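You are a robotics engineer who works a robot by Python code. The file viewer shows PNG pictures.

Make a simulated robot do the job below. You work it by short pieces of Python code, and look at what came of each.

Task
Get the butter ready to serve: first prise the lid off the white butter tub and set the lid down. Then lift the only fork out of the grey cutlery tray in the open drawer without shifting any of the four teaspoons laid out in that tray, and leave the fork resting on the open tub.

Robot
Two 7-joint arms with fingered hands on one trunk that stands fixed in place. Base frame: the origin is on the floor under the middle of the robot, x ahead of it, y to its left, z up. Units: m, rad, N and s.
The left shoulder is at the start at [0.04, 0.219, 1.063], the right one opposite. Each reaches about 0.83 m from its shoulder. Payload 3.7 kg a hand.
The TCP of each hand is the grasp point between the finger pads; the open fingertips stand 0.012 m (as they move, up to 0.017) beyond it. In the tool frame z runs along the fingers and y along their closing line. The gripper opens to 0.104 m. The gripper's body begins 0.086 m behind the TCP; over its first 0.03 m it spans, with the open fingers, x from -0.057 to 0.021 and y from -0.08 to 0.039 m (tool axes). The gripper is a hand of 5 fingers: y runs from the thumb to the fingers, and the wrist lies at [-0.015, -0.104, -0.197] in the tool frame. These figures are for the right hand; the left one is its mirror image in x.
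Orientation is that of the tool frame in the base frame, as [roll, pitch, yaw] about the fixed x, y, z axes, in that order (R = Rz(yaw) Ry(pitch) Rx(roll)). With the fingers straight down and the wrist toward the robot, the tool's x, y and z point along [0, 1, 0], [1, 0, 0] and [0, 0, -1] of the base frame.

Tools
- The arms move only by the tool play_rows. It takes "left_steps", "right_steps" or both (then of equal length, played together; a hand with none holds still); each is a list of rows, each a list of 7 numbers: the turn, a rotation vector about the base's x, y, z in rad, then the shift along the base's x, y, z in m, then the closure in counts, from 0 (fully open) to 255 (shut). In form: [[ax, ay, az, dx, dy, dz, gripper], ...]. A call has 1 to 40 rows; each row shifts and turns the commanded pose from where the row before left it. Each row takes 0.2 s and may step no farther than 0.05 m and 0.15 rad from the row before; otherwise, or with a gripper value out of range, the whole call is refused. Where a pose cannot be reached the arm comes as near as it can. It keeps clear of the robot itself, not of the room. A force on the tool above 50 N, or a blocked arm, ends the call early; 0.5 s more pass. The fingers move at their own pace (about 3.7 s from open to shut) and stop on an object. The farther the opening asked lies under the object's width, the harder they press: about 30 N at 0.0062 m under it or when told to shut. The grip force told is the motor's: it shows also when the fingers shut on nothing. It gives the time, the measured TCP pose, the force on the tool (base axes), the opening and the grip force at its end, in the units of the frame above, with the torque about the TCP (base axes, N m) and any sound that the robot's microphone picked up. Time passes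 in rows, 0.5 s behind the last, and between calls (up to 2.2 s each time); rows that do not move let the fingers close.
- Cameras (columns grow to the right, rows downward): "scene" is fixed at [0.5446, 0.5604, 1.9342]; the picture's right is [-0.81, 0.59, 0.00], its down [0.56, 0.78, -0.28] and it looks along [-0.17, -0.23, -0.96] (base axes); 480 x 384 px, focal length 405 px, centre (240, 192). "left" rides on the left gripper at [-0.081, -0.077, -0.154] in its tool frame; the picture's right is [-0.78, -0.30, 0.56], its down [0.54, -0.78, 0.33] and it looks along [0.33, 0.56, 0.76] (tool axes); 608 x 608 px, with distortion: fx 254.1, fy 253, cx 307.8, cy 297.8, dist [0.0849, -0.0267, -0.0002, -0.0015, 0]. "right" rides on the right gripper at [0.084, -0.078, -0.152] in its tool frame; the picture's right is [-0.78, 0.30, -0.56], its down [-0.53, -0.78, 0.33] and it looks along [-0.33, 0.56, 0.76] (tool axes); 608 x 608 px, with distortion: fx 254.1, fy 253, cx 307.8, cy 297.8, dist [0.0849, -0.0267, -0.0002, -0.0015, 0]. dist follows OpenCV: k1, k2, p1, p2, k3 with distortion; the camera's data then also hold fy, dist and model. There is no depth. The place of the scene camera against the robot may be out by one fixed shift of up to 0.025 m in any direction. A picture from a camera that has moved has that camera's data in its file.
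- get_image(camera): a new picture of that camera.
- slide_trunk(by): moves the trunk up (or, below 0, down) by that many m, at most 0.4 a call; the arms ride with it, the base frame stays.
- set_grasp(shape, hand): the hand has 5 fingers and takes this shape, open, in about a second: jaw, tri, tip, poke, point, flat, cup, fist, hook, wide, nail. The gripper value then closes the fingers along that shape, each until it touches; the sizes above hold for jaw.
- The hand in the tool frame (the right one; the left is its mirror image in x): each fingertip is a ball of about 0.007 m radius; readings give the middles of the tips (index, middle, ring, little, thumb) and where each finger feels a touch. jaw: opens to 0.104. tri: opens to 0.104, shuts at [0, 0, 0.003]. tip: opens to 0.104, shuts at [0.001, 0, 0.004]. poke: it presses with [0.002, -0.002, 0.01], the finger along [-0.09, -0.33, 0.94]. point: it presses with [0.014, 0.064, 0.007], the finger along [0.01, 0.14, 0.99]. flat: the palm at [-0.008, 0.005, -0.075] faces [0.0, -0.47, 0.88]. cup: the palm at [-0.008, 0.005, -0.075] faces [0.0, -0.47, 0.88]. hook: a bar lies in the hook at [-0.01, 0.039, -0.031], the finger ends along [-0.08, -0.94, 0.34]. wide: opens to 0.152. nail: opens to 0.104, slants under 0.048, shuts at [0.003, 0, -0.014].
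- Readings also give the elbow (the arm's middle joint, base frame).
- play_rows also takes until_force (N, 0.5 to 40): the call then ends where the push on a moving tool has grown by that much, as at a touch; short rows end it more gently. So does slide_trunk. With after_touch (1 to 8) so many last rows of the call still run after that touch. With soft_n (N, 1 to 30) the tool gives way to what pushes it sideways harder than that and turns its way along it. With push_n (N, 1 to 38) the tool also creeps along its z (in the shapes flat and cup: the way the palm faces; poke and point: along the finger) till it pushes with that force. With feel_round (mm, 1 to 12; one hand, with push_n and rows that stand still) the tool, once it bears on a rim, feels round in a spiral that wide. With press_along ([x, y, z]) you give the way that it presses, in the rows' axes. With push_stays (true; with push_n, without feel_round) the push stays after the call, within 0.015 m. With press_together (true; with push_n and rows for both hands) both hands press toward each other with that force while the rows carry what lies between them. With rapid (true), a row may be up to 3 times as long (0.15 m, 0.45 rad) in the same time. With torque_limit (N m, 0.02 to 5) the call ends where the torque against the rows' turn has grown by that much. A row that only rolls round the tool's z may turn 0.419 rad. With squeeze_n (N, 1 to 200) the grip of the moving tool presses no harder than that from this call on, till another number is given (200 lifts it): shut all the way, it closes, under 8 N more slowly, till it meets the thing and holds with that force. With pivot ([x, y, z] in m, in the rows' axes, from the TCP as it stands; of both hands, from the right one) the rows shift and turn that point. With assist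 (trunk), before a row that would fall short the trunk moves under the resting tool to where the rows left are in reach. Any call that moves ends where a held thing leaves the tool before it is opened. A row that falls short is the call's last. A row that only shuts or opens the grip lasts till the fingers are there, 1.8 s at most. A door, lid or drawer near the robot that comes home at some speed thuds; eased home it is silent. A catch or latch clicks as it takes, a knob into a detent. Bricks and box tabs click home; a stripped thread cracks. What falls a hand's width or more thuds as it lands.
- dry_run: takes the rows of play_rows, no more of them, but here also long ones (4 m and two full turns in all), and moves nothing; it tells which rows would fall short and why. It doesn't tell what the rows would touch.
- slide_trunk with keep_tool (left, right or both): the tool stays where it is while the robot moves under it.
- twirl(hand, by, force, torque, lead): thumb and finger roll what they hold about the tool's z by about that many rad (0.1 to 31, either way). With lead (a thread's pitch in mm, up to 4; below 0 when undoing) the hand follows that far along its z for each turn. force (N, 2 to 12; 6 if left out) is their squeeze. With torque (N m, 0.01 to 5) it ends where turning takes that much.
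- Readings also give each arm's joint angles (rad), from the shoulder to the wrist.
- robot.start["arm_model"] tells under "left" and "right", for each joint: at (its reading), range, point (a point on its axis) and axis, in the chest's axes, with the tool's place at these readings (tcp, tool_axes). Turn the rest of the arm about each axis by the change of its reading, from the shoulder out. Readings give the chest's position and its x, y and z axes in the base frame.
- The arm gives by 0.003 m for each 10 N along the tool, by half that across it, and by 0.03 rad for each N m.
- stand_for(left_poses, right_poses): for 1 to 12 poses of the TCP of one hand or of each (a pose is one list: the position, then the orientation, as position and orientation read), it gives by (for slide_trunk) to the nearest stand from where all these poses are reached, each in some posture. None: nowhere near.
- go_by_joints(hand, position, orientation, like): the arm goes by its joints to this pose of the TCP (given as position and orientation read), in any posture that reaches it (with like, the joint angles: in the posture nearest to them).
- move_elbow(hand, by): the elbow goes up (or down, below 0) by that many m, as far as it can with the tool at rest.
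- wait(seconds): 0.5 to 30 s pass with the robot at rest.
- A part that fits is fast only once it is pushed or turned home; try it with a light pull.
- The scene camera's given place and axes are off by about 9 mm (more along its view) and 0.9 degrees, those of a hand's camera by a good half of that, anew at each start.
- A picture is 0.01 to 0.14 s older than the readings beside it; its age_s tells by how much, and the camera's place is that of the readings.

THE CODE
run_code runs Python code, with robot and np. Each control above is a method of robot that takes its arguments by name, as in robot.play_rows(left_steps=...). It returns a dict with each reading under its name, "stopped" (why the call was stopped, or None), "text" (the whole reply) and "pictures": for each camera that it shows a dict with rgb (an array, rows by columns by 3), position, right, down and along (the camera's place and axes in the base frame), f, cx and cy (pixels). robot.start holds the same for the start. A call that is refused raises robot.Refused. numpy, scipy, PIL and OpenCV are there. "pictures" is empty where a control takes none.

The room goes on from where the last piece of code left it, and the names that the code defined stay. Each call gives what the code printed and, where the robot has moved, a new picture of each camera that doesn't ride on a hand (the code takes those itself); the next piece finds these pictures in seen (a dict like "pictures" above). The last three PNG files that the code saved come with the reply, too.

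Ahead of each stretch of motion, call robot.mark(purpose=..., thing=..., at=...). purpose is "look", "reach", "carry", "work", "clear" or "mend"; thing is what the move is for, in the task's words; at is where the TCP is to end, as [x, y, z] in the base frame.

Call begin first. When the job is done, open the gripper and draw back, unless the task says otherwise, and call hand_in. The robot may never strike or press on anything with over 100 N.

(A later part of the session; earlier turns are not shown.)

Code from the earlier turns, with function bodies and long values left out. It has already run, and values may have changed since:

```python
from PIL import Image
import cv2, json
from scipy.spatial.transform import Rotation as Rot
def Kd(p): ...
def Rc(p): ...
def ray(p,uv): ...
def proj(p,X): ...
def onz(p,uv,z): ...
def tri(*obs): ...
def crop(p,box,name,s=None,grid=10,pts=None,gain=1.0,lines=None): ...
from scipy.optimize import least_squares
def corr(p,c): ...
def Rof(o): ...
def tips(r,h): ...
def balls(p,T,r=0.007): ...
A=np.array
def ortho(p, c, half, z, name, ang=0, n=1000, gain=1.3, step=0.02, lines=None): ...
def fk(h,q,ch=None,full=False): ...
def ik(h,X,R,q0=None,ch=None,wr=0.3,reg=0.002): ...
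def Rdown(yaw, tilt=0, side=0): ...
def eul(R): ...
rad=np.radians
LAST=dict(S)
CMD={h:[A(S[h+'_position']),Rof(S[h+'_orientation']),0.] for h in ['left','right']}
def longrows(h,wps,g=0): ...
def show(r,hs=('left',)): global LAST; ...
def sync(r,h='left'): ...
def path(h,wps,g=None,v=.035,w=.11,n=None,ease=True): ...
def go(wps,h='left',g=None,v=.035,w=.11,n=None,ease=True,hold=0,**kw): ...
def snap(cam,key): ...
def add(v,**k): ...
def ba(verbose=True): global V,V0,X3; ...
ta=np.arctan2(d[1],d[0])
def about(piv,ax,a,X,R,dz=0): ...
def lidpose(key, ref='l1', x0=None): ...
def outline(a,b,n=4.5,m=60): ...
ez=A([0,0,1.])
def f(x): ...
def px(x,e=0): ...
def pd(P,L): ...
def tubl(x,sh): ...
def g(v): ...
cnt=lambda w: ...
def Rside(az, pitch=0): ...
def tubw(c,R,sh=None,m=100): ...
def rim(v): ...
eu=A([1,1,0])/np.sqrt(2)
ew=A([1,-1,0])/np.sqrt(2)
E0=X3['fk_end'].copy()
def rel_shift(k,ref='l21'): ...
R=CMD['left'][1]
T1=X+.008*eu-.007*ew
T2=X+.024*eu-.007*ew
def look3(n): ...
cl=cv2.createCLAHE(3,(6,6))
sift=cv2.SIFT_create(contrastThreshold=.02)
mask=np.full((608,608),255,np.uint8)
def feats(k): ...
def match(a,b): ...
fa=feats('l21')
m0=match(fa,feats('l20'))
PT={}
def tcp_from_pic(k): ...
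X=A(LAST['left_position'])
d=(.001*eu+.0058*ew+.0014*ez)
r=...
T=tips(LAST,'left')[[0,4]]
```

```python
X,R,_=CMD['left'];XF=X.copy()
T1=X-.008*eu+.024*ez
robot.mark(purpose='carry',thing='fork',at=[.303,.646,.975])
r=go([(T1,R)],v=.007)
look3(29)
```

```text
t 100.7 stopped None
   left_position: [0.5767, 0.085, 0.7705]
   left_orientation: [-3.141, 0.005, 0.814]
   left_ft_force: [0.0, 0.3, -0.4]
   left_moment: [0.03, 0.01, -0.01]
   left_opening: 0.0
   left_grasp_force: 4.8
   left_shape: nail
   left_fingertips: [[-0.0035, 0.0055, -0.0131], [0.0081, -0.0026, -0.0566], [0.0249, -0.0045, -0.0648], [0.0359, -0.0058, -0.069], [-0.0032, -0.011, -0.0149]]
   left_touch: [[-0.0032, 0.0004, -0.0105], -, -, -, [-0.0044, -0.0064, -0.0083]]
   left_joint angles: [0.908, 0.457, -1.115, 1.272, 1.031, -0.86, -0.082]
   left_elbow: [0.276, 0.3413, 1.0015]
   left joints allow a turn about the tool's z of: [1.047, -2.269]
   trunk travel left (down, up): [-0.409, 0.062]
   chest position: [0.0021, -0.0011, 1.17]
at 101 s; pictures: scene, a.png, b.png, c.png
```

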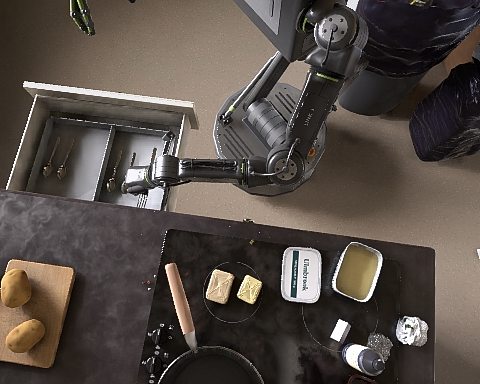

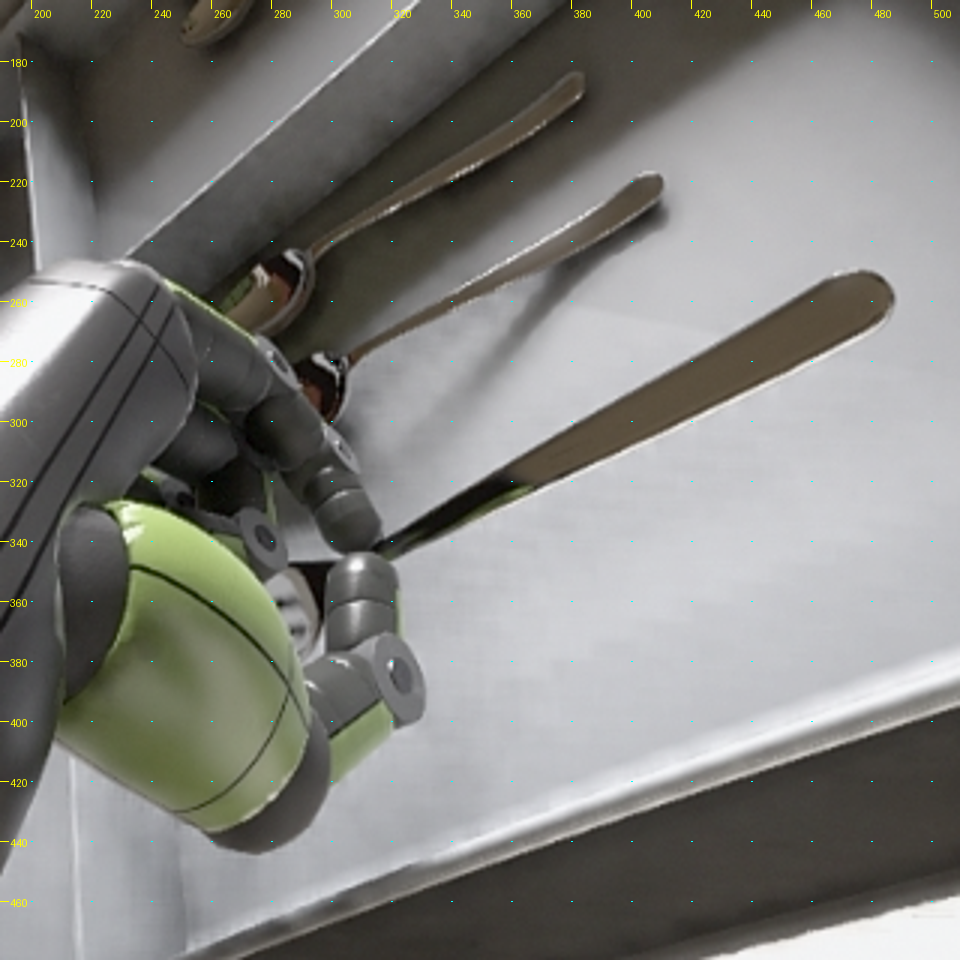

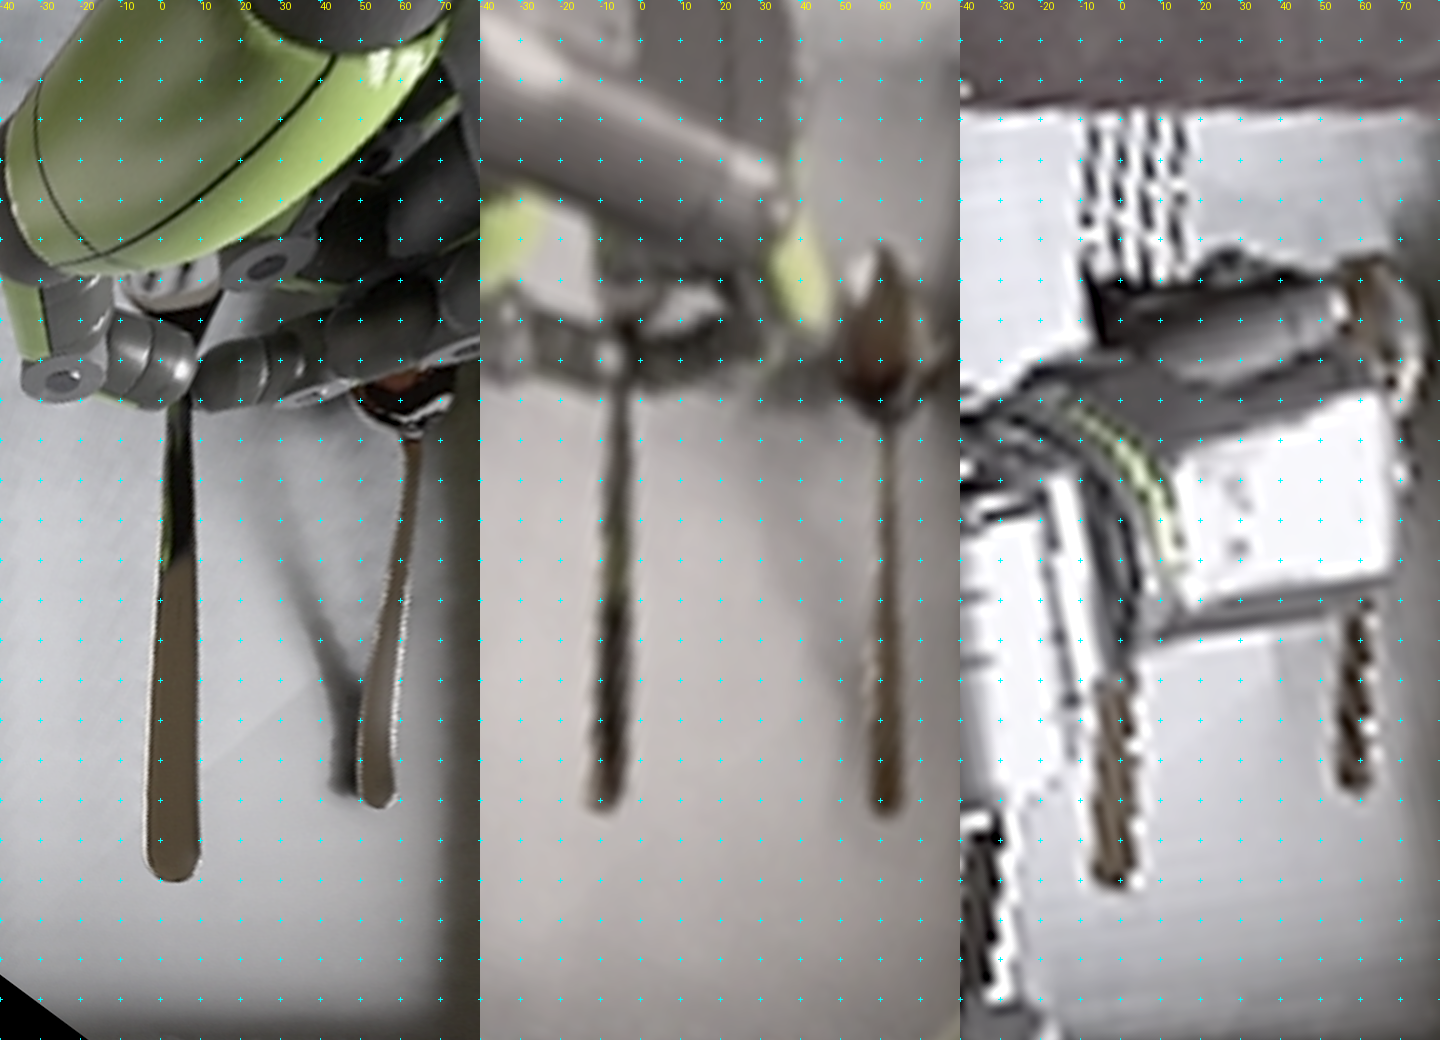

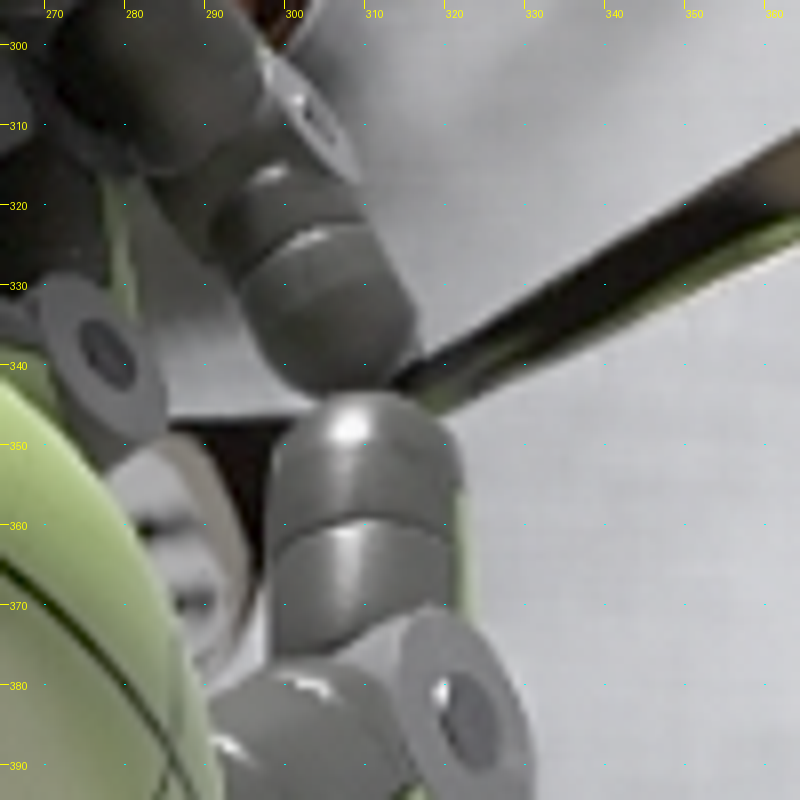

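```python
r=robot.wait(seconds=1.0);show(r)
look3(30)
def endpt(k):
    return V[k]['rgb'][235:365,290:500]
o=Image.new('RGB',(1050,1300))
for i,k in enumerate(['l29','l30']): o.paste(Image.fromarray(endpt(k)).resize((1050,650),Image.BICUBIC),(0,650*i))
o.save('a.png')
```

```text
t 104.1 stopped None
   left_position: [0.5766, 0.0851, 0.7703]
   left_orientation: [-3.141, 0.005, 0.814]
   left_ft_force: [0.4, 0.4, 0.1]
   left_mean force: [0.11, -0.37, -0.34]
   left_moment: [0.0, -0.02, 0.0]
   left_opening: 0.0
   left_grasp_force: 5.0
   left_shape: nail
   left_fingertips: [[-0.0035, 0.0055, -0.0131], [0.0081, -0.0026, -0.0566], [0.025, -0.0054, -0.0639], [0.0376, -0.0056, -0.0683], [-0.0031, -0.01, -0.0148]]
   left_touch: [[-0.0025, 0.0, -0.0095], -, -, -, [-0.0038, -0.0051, -0.0092]]
   left_joint angles: [0.906, 0.457, -1.115, 1.272, 1.031, -0.86, -0.082]
   left_elbow: [0.276, 0.3413, 1.0015]
   trunk travel left (down, up): [-0.409, 0.062]
   chest position: [0.0021, -0.001, 1.17]
at 105 s; pictures: scene, b.png, c.png, a.png
```

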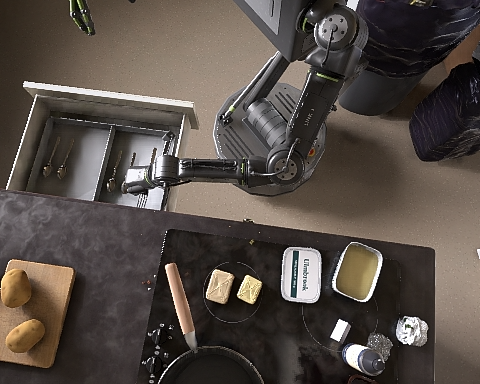

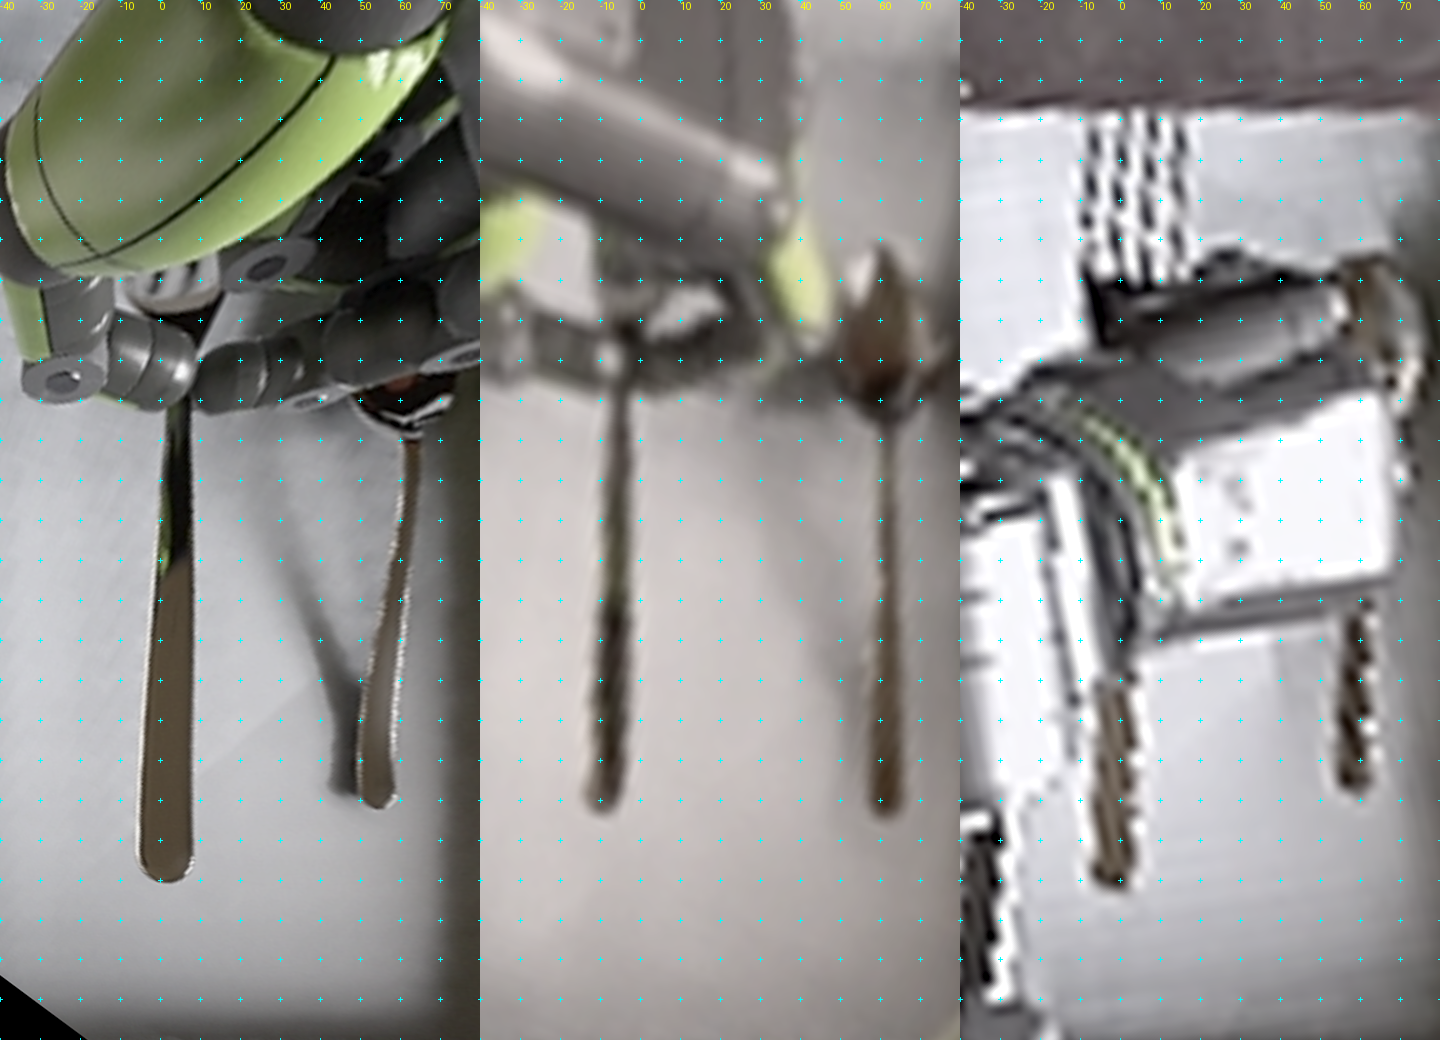

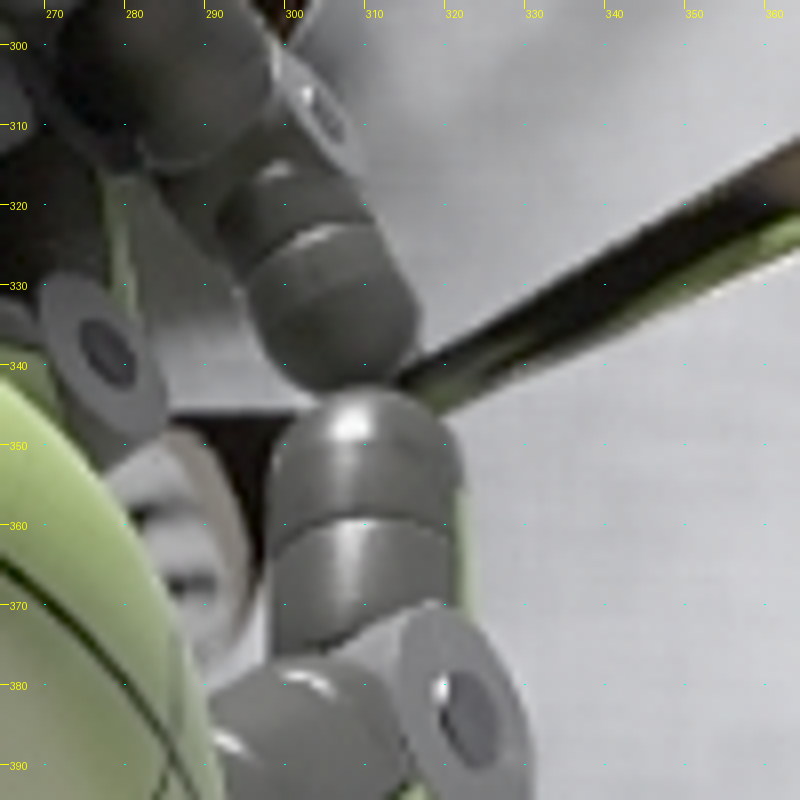

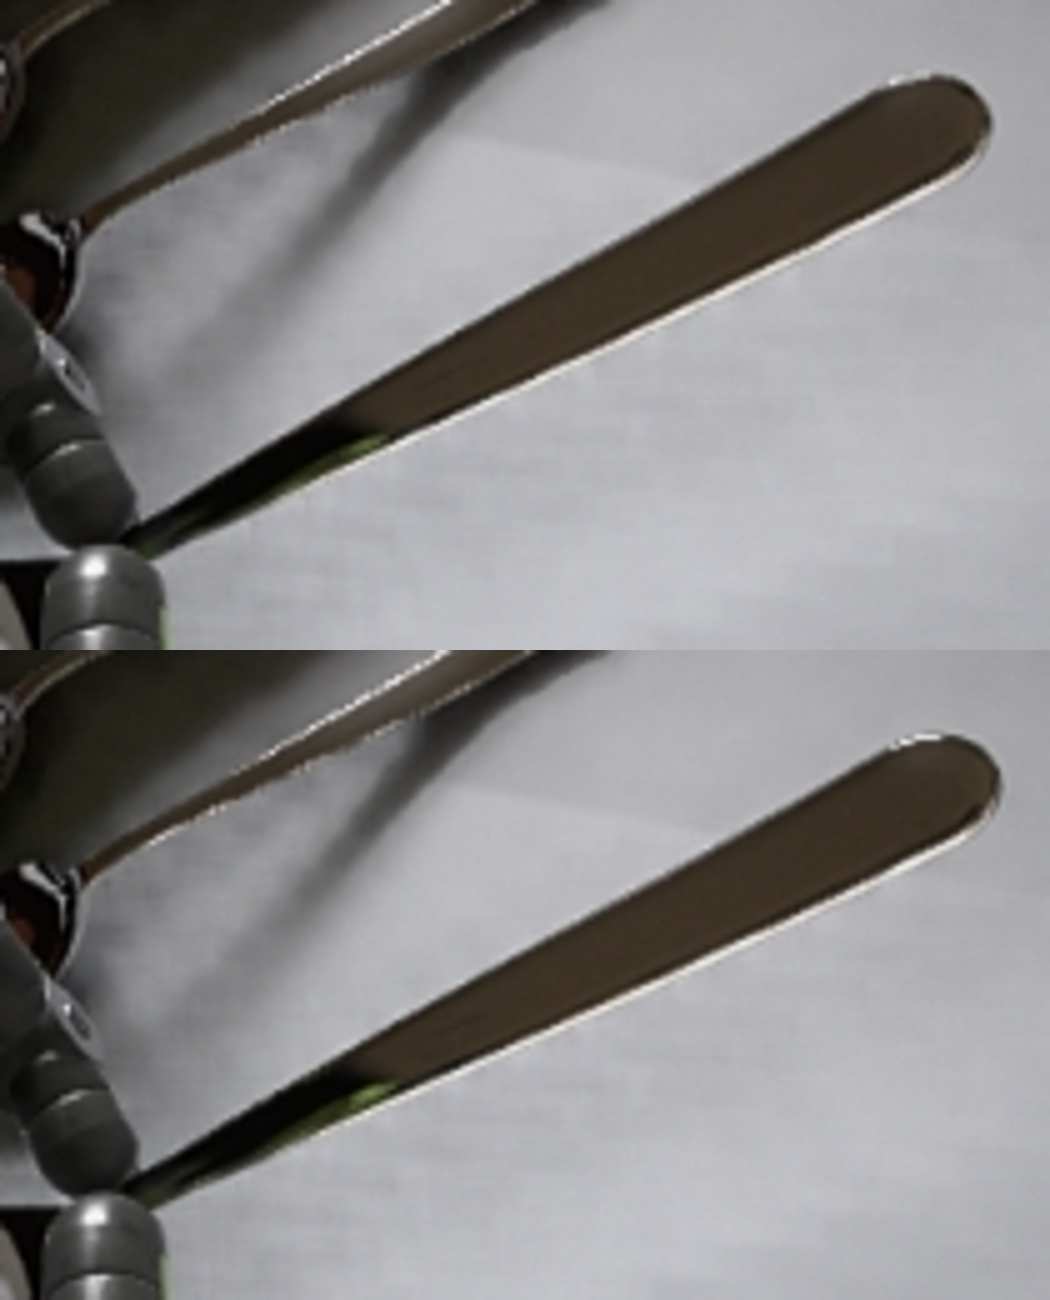

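```python
E4={'l19':[(302,487),(305,468),(325,455),(385,437),(420,432),(445,435),(462,445),(482,480),(505,530),(521,570),(527,600),(319,595),(308,535)]}
def rim2(v): return np.c_[outline(v[4],v[5],4.6,200),np.zeros(200)]@Rot.from_rotvec([0,0,v[3]]).as_matrix().T+v[:3]
s=least_squares(lambda v:np.r_[np.concatenate([pd(P,proj(V[k],rim2(v))) for k,P in E4.items()]),(v[2]-.978)/.0005],[.303,.646,.978,ta,.064,.044],x_scale=.001);TR=s.x;print(TR,s.fun.std())
print(tri((V['l30'],(488.5,258)),(V['r30'],tuple(proj(V['r30'],A([*(E0+.0265*eu-.0095*ew)[:2],.76]))[0]))))
RD=Rdown(rad(22))
grip=A([-.0032,-.0026,-.0093])
D=TR[:3]-RD@grip;D[2]=1.002
X,R,_=CMD['left']
wps=[(X-.022*eu+.09*ez,R),((.548,.095,.955),Rdown(rad(-42))),((.515,.30,.995),Rdown(rad(-22))),((.40,.52,1.012),Rdown(rad(6))),(D,RD)]
rows,_,(Xi,Ri)=path('left',wps,v=.03);print(len(rows));print(np.c_[Xi,(Xi+A([r_@A([.09,0,0]) for r_ in Ri]))@eu])
dr=robot.dry_run(left_steps=rows)['text'];print(dr)
if dr.startswith('every'):
    robot.mark(purpose='carry',thing='fork',at=[float(D[0]),float(D[1]),.978])
    r=go(wps,v=.03)
    p=snap('left','l31');crop(p,(200,200,520,520),'a.png',gain=1.3,grid=20,lines=[proj(p,rim2(TR))])
    p=snap('scene','s31');crop(p,(290,215,420,325),'b.png',gain=1.3,lines=[proj(p,rim2(TR))])
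    p=snap('right','r31');crop(p,(220,290,390,410),'c.png',gain=1.3)
```

```text
[0.3007 0.642  0.978  0.5085 0.0639 0.0436] 1.002025538935287
(array([0.4919, 0.0135, 0.7837]), [0.0014577212434621163, 0.0014577212434621104])
30
[[0.577  0.0849 0.7697 0.5581]
 [0.5753 0.0816 0.779  0.5545]
 [0.5717 0.076  0.7988 0.548 ]
 [0.5668 0.0712 0.827  0.5411]
 [0.5622 0.0694 0.855  0.5366]
 [0.5581 0.0715 0.8855 0.5351]
 [0.5543 0.0784 0.9186 0.5373]
 [0.5505 0.0883 0.9455 0.5416]
 [0.5464 0.1    0.9588 0.5469]
 [0.5425 0.1187 0.9672 0.5573]
 [0.5387 0.1443 0.9743 0.5723]
 [0.5348 0.1746 0.9801 0.5903]
 [0.5307 0.2076 0.9848 0.6097]
 [0.526  0.2413 0.9888 0.6288]
 [0.5207 0.2736 0.9922 0.6461]
 [0.5144 0.3023 0.9953 0.6602]
 [0.5063 0.329  0.9982 0.6713]
 [0.4959 0.3555 1.001  0.6803]
 [0.4836 0.3817 1.0037 0.6875]
 [0.4699 0.4076 1.0062 0.6931]
 [0.4551 0.4332 1.0083 0.6975]
 [0.4396 0.4585 1.01   0.7009]
 [0.4237 0.4833 1.0113 0.7036]
 [0.4079 0.5078 1.0119 0.706 ]
 [0.3923 0.5318 1.0119 0.7082]
 [0.3758 0.5553 1.0112 0.7094]
 [0.3585 0.5784 1.0098 0.7097]
 [0.3404 0.6011 1.0077 0.709 ]
 [0.3217 0.6234 1.0052 0.7076]
 [0.3083 0.6387 1.0031 0.7062]
 [0.3019 0.6459 1.002  0.7054]]
every row is in reach
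left fingertips at the last pose, as now bent (base frame): [[0.308, 0.644, 1.015], [0.296, 0.652, 1.058], [0.287, 0.667, 1.065], [0.282, 0.678, 1.071], [0.293, 0.64, 1.017]]
t 113.6 stopped None
   left_position: [0.3011, 0.6448, 1.002]
   left_orientation: [3.138, -0.006, 1.953]
   left_ft_force: [0.4, -0.4, 0.4]
   left_moment: [0.0, 0.03, 0.0]
   left_opening: 0.0
   left_grasp_force: 5.0
   left_shape: nail
   left_fingertips: [[-0.0035, 0.0055, -0.0131], [0.0081, -0.0026, -0.0566], [0.025, -0.0054, -0.0639], [0.0376, -0.0056, -0.0683], [-0.0031, -0.01, -0.0148]]
   left_touch: [[-0.0033, -0.0002, -0.0079], -, -, -, [-0.0026, -0.005, -0.0079]]
   left_joint angles: [0.951, 2.073, -1.194, 1.714, 1.778, -0.709, 0.077]
   left_elbow: [-0.0672, 0.5052, 1.2597]
   left joints allow a turn about the tool's z of: [1.745, -1.745]
   trunk travel left (down, up): [-0.409, 0.062]
   chest position: [-0.0002, 0.0017, 1.1722]
at 115 s; pictures: scene, a.png, b.png, c.png
```

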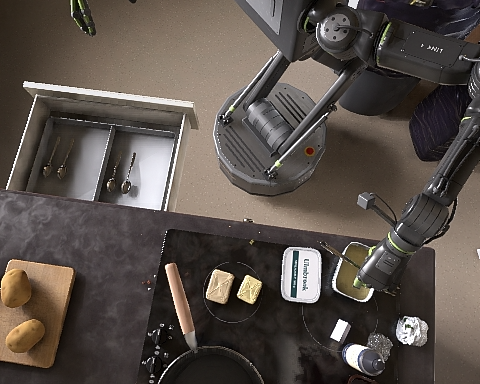

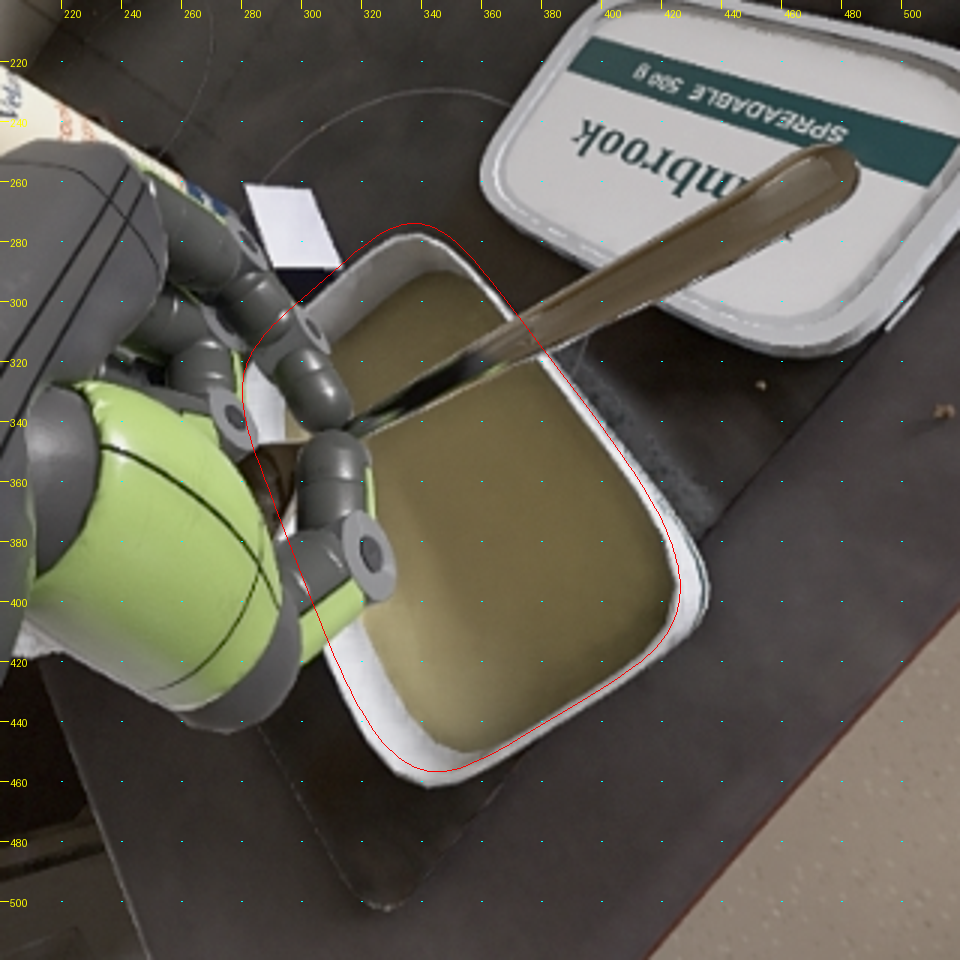

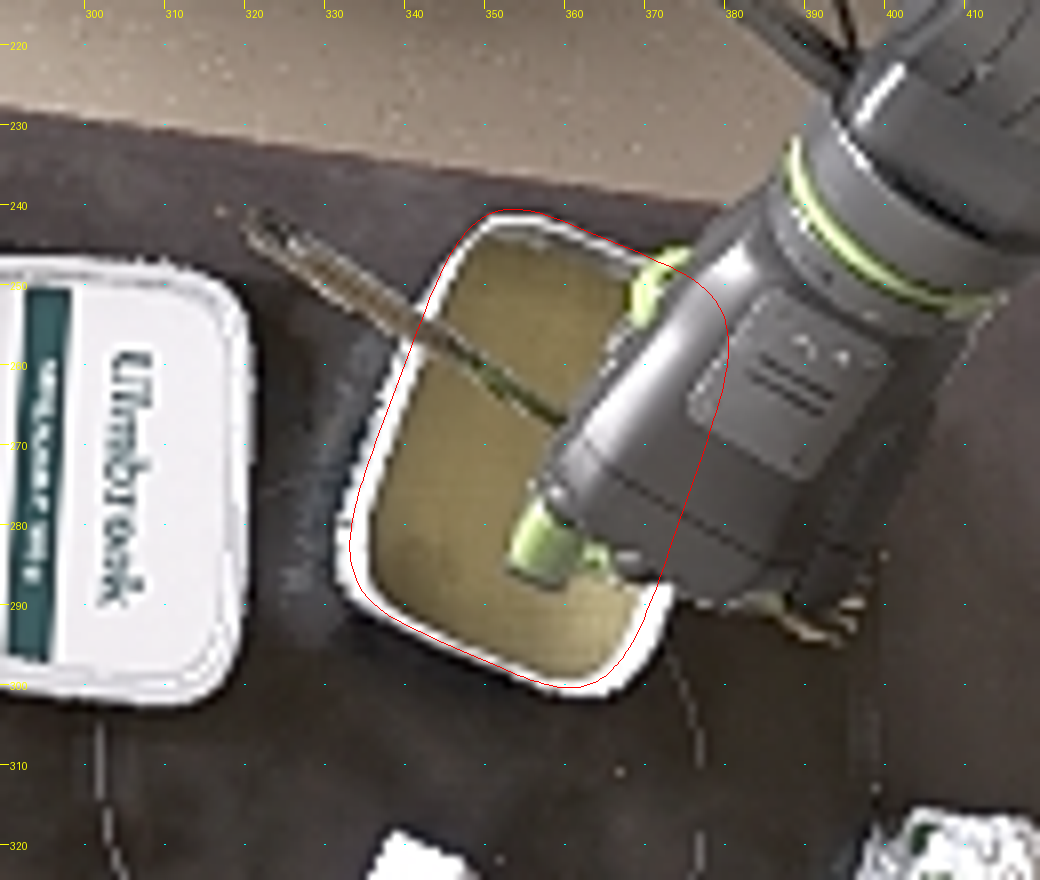

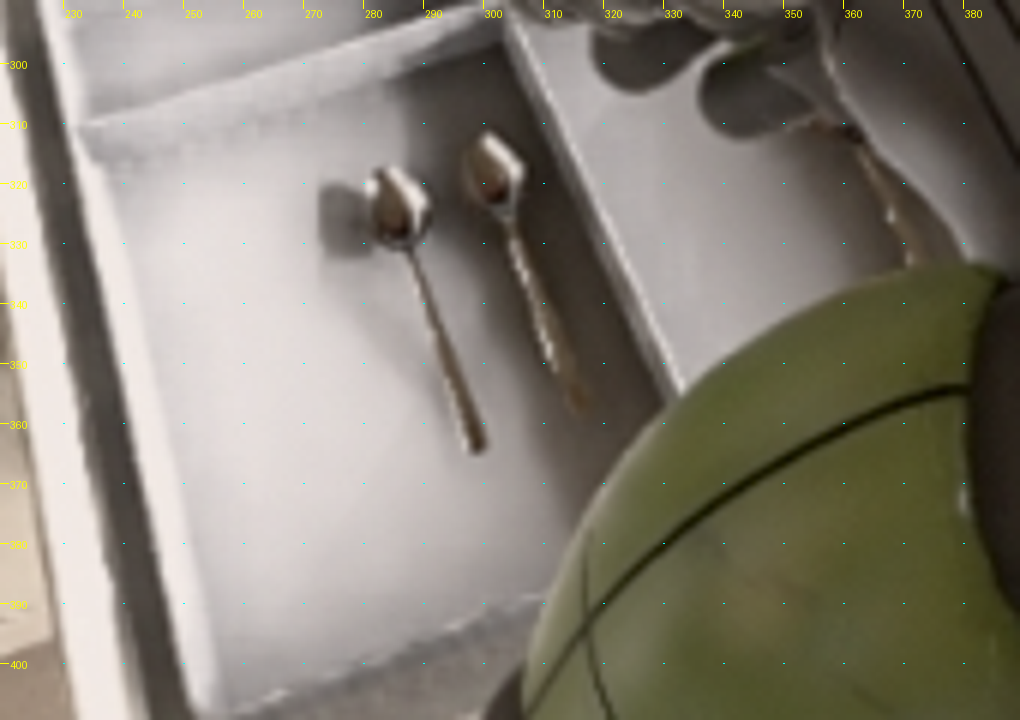

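```python
He,e=tri((V['l31'],(485.5,254.5)),(V['s31'],(320.5,242)))
Xh=A(LAST['left_position']);Rh=Rof(LAST['left_orientation']);grip=A([-.003,-.0026,-.008]);Ng=Xh+Rh@grip
print(He,e,Ng,np.linalg.norm(He-Ng))
pitch=float(np.clip((He[2]-Ng[2]+.005)/.104+.035,0,.14));print(pitch)
sync(LAST)
RD=Rdown(rad(24),-.12,pitch);print(RD[:,0])
Nn=A([.2995,.6445,.9858]);D=Nn-RD@grip
robot.mark(purpose='carry',thing='fork',at=list(map(float,D)))
r=go([(D,RD)],v=.005,w=.04)
p=snap('left','l32');crop(p,(200,200,520,520),'a.png',gain=1.3,grid=20)
p=snap('scene','s32');crop(p,(290,215,420,325),'b.png',gain=1.3)
```

```text
[0.3344 0.5401 1.0111] [0.0018939806714577058, 0.001893980671457804] [0.2998 0.641  1.01  ] 0.10668154843577976
0.09350320091651984
[-0.3947  0.9141  0.0927]
t 116.5 stopped None
   left_position: [0.3006, 0.6498, 0.9788]
   left_orientation: [-3.024, -0.087, 1.98]
   left_ft_force: [-0.4, 0.8, -0.9]
   left_moment: [0.02, -0.01, -0.02]
   left_opening: 0.0
   left_grasp_force: 5.5
   left_shape: nail
   left_fingertips: [[-0.0035, 0.0055, -0.0131], [0.0081, -0.0026, -0.0566], [0.025, -0.0054, -0.0639], [0.0376, -0.0056, -0.0683], [-0.0031, -0.01, -0.0148]]
   left_touch: [[-0.0048, -0.0003, -0.0109], -, -, -, [-0.0049, -0.0046, -0.0077]]
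   left_joint angles: [0.834, 2.004, -1.117, 1.682, 1.648, -0.805, 0.195]
   left_elbow: [-0.0433, 0.5136, 1.254]
   left joints allow a turn about the tool's z of: [1.745, -1.571]
   trunk travel left (down, up): [-0.409, 0.062]
   chest position: [0.0, 0.0016, 1.1722]
at 117 s; pictures: scene, a.png, b.png
```

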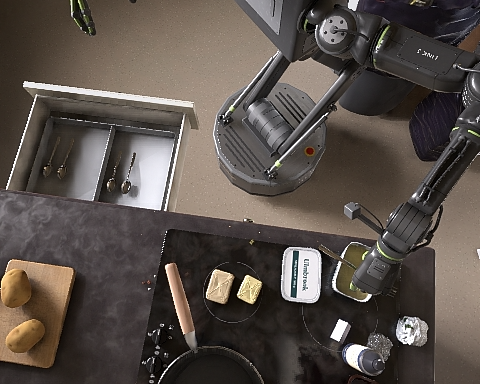

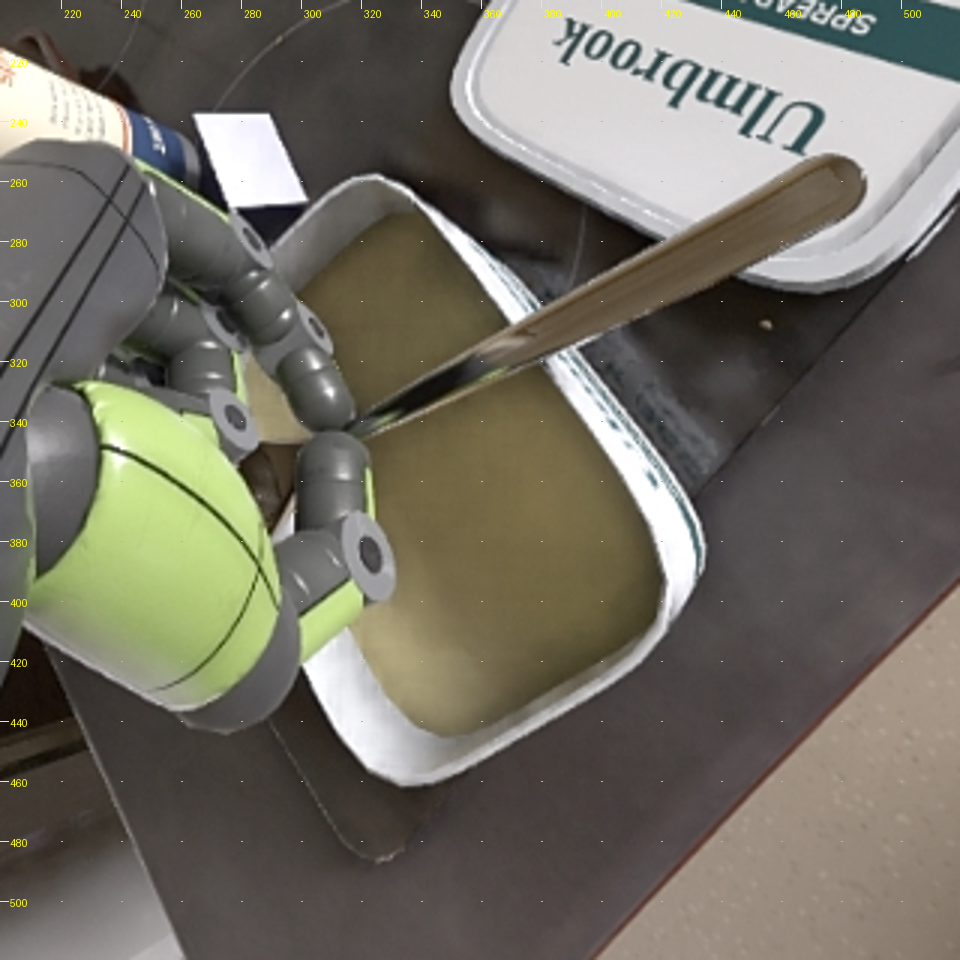

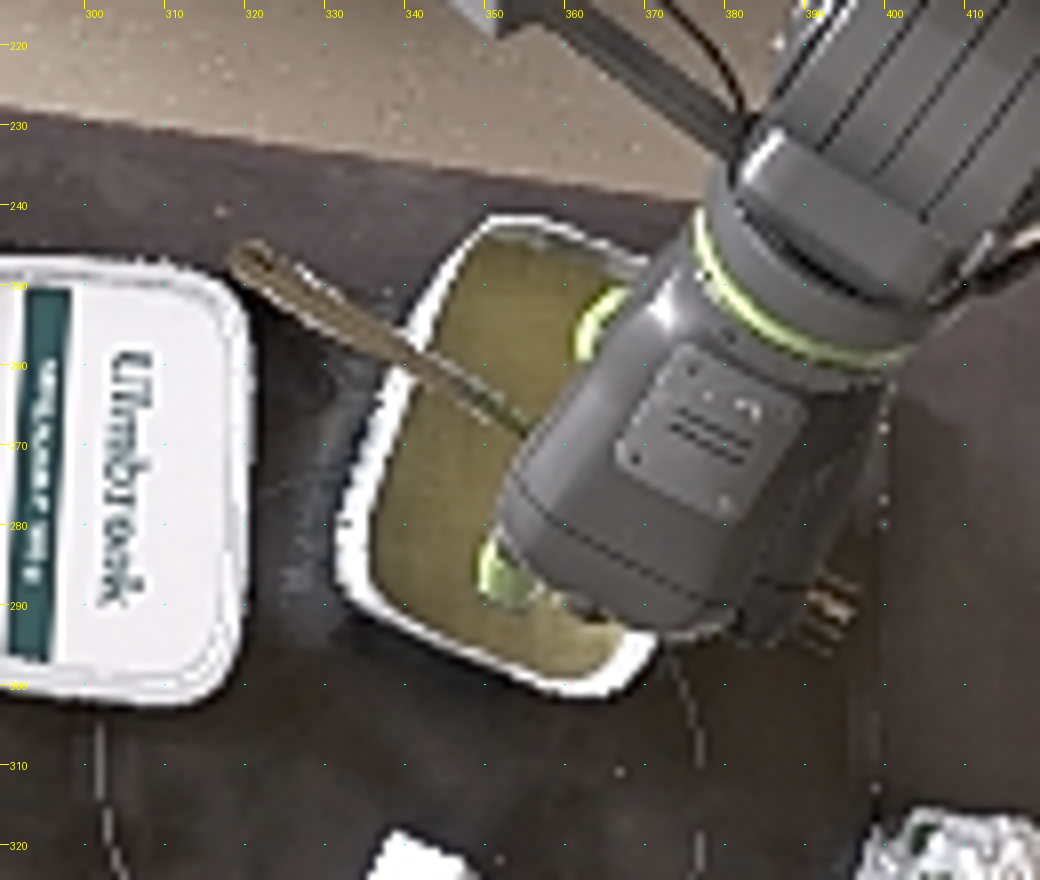

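```python
print(tri((V['l32'],(487.5,258)),(V['s32'],(318.3,246))))
robot.mark(purpose='clear',thing='fork',at=list(map(float,CMD['left'][0])))
r=robot.play_rows(left_steps=[[0,0,0,0,0,0,180]]*2);CMD['left'][2]=180;show(r)
p=snap('left','l33');crop(p,(200,200,520,520),'a.png',gain=1.3,grid=20)
p=snap('scene','s33');crop(p,(290,215,420,325),'b.png',gain=1.3)
```

```text
(array([0.3359, 0.5442, 0.9759]), [0.0013671106232962138, 0.0013671106232964526])
t 118.9 stopped None
   left_position: [0.3004, 0.6497, 0.979]
   left_orientation: [-3.024, -0.087, 1.98]
   left_ft_force: [-0.9, 0.2, 0.8]
   left_mean force: [-0.19, -0.07, -0.24]
   left_moment: [0.02, -0.01, -0.01]
   left_opening: 0.0304
   left_grasp_force: 0.2
   left_shape: nail
   left_fingertips: [[-0.002, 0.0219, -0.0145], [0.0078, -0.0041, -0.047], [0.0255, -0.0074, -0.0552], [0.0356, -0.008, -0.0619], [-0.0023, -0.0232, -0.015]]
   left_joint angles: [0.836, 2.004, -1.117, 1.682, 1.648, -0.805, 0.194]
   left_elbow: [-0.0433, 0.5136, 1.254]
   left joints allow a turn about the tool's z of: [1.745, -1.571]
   trunk travel left (down, up): [-0.409, 0.062]
   chest position: [0.0, 0.0016, 1.1722]
at 120 s; pictures: scene, a.png, b.png
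```

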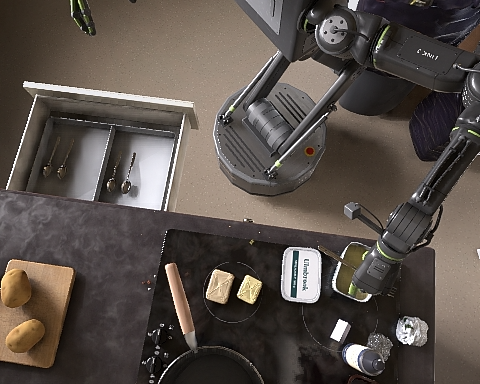

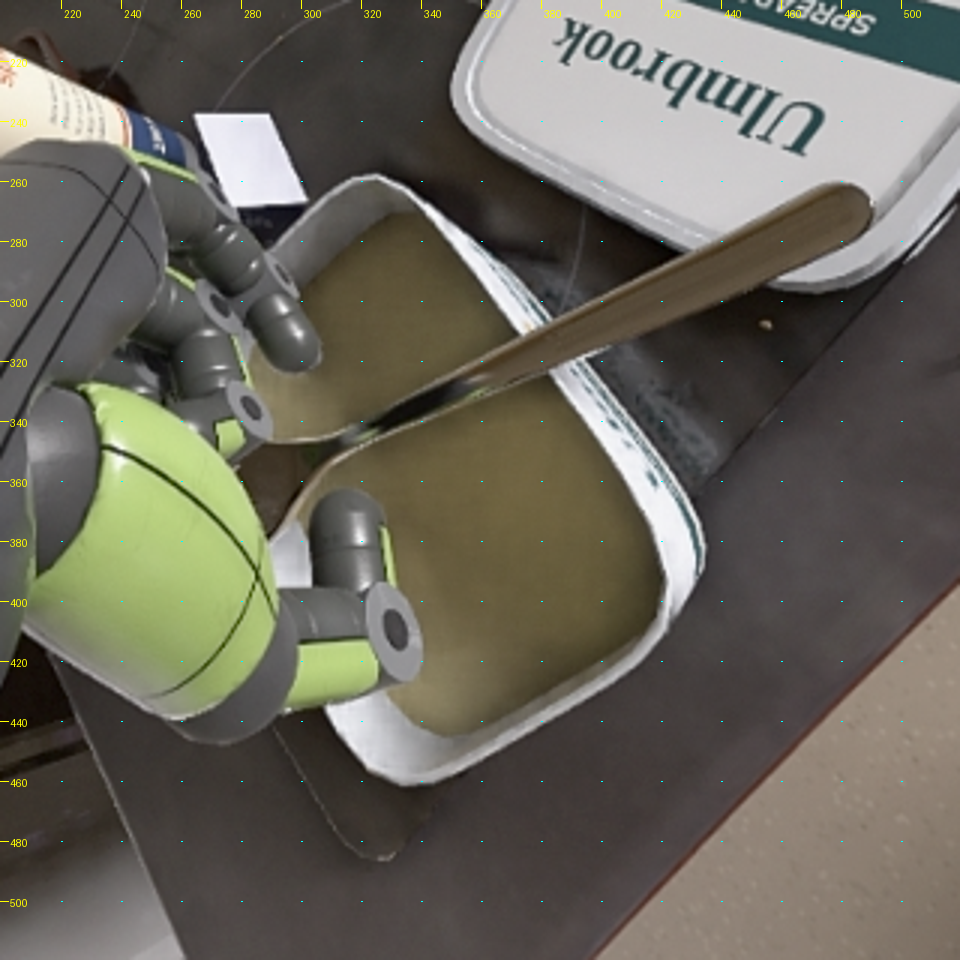

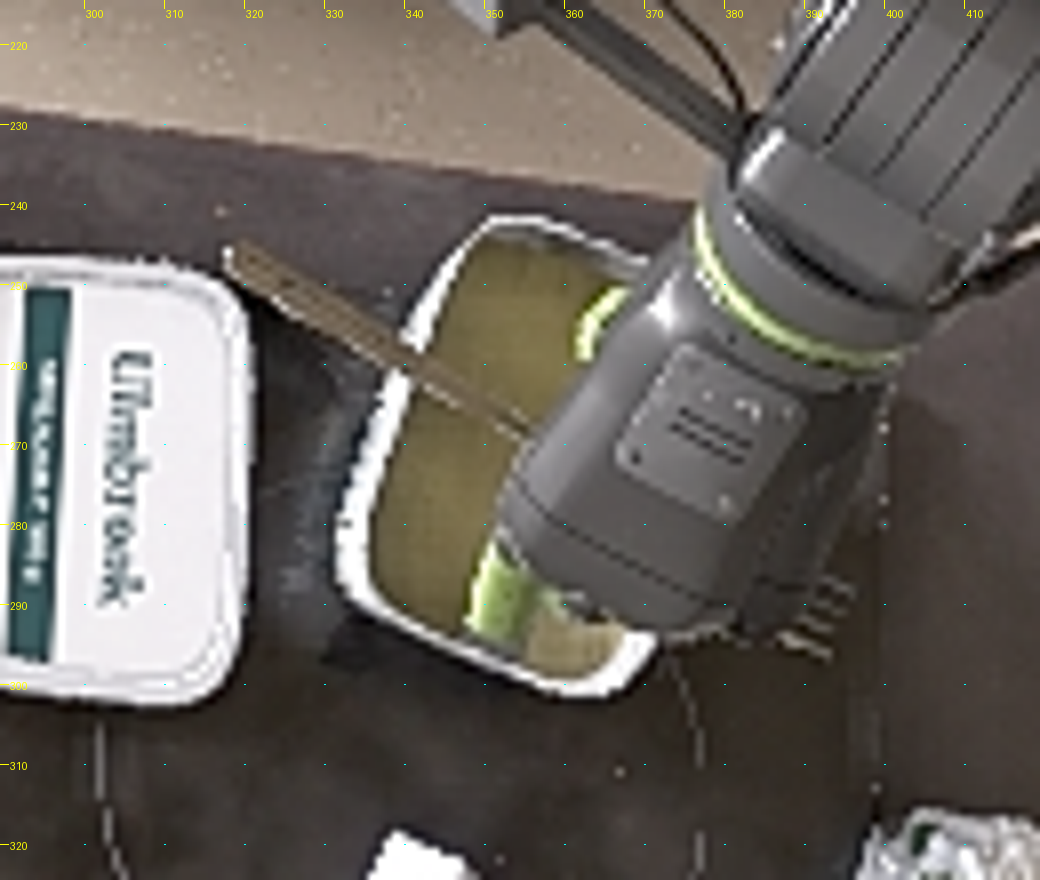

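```python
X,R,_=CMD['left']
B=A([.28,.47,1.16])
rows,end,_=path('left',[(X+.06*ez,R),(B,Rdown(rad(20)))],v=.032)
for rw in rows[3:]: rw[6]=0
dr=robot.dry_run(left_steps=rows)['text'];print(dr)
if dr.startswith('every'):
    robot.mark(purpose='clear',thing='fork',at=list(map(float,B)))
    r=robot.play_rows(left_steps=rows);show(r)
p=snap('left','l34');crop(p,(120,300,420,608),'a.png',gain=1.3,grid=20)
p=snap('scene','s34')
o=Image.new('RGB',(1280,1120))
for i,k in enumerate(['s0','s34']):
    im=Image.fromarray(V[k]['rgb'])
    o.paste(im.crop((25,90,185,220)).resize((640,520),Image.BICUBIC),(640*i,0))
    o.paste(im.crop((190,200,440,384)).resize((640,471),Image.BICUBIC),(640*i,530))
o.save('b.png')
g0=V['s0']['rgb'].mean(2);g1=V['s34']['rgb'].mean(2)
Image.fromarray(np.dstack([g0,g1,g1]).astype(np.uint8)).resize((1440,1152),Image.BICUBIC).save('c.png')
for nm,(x0,y0,x1,y1) in dict(sp1=(119,148,138,196),sp2=(104,148,122,194),sp3=(55,136,77,181),sp4=(40,134,62,179),drawer=(170,95,200,120),blocks=(200,265,265,308),can=(338,340,395,380)).items():
    w=np.eye(2,3,dtype='f4');w[:,2]=3
    print(nm,cv2.findTransformECC(g0[y0:y1,x0:x1].astype('f4'),g1[y0-3:y1+3,x0-3:x1+3].astype('f4'),w,cv2.MOTION_TRANSLATION)[1][:,2]-3)
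```

```text
every row is in reach
left fingertips at the last pose, as now bent (base frame): [[0.302, 0.477, 1.174], [0.274, 0.477, 1.207], [0.265, 0.492, 1.216], [0.261, 0.502, 1.222], [0.26, 0.461, 1.175]]
t 124.8 stopped None
   left_position: [0.2804, 0.4713, 1.1606]
   left_orientation: [-3.138, 0.005, 1.921]
   left_ft_force: [-0.5, -0.3, 0.0]
   left_moment: [0.01, 0.04, 0.01]
   left_opening: 0.0971
   left_grasp_force: 0.1
   left_shape: nail
   left_fingertips: [[-0.0006, 0.0589, 0.0018], [0.0078, -0.0041, -0.047], [0.0262, -0.0068, -0.0566], [0.0356, -0.008, -0.0619], [0.0002, -0.0585, 0.0023]]
   left_joint angles: [0.96, 2.26, -0.578, 2.147, 1.861, -1.175, 0.518]
   left_elbow: [-0.1082, 0.4709, 1.2973]
   left joints allow a turn about the tool's z of: [1.745, -2.793]
   trunk travel left (down, up): [-0.409, 0.062]
   chest position: [-0.0002, 0.0009, 1.1711]
sp1 [-0.0446 -0.0724]
sp2 [-0.0114  0.218 ]
sp3 [-0.2492  0.2377]
sp4 [0.1127 0.1125]
drawer [ 0.0643 -0.0694]
blocks [-0.0064  0.0062]
can [0.0066 0.0052]
at 125 s; pictures: scene, a.png, b.png, c.png
```

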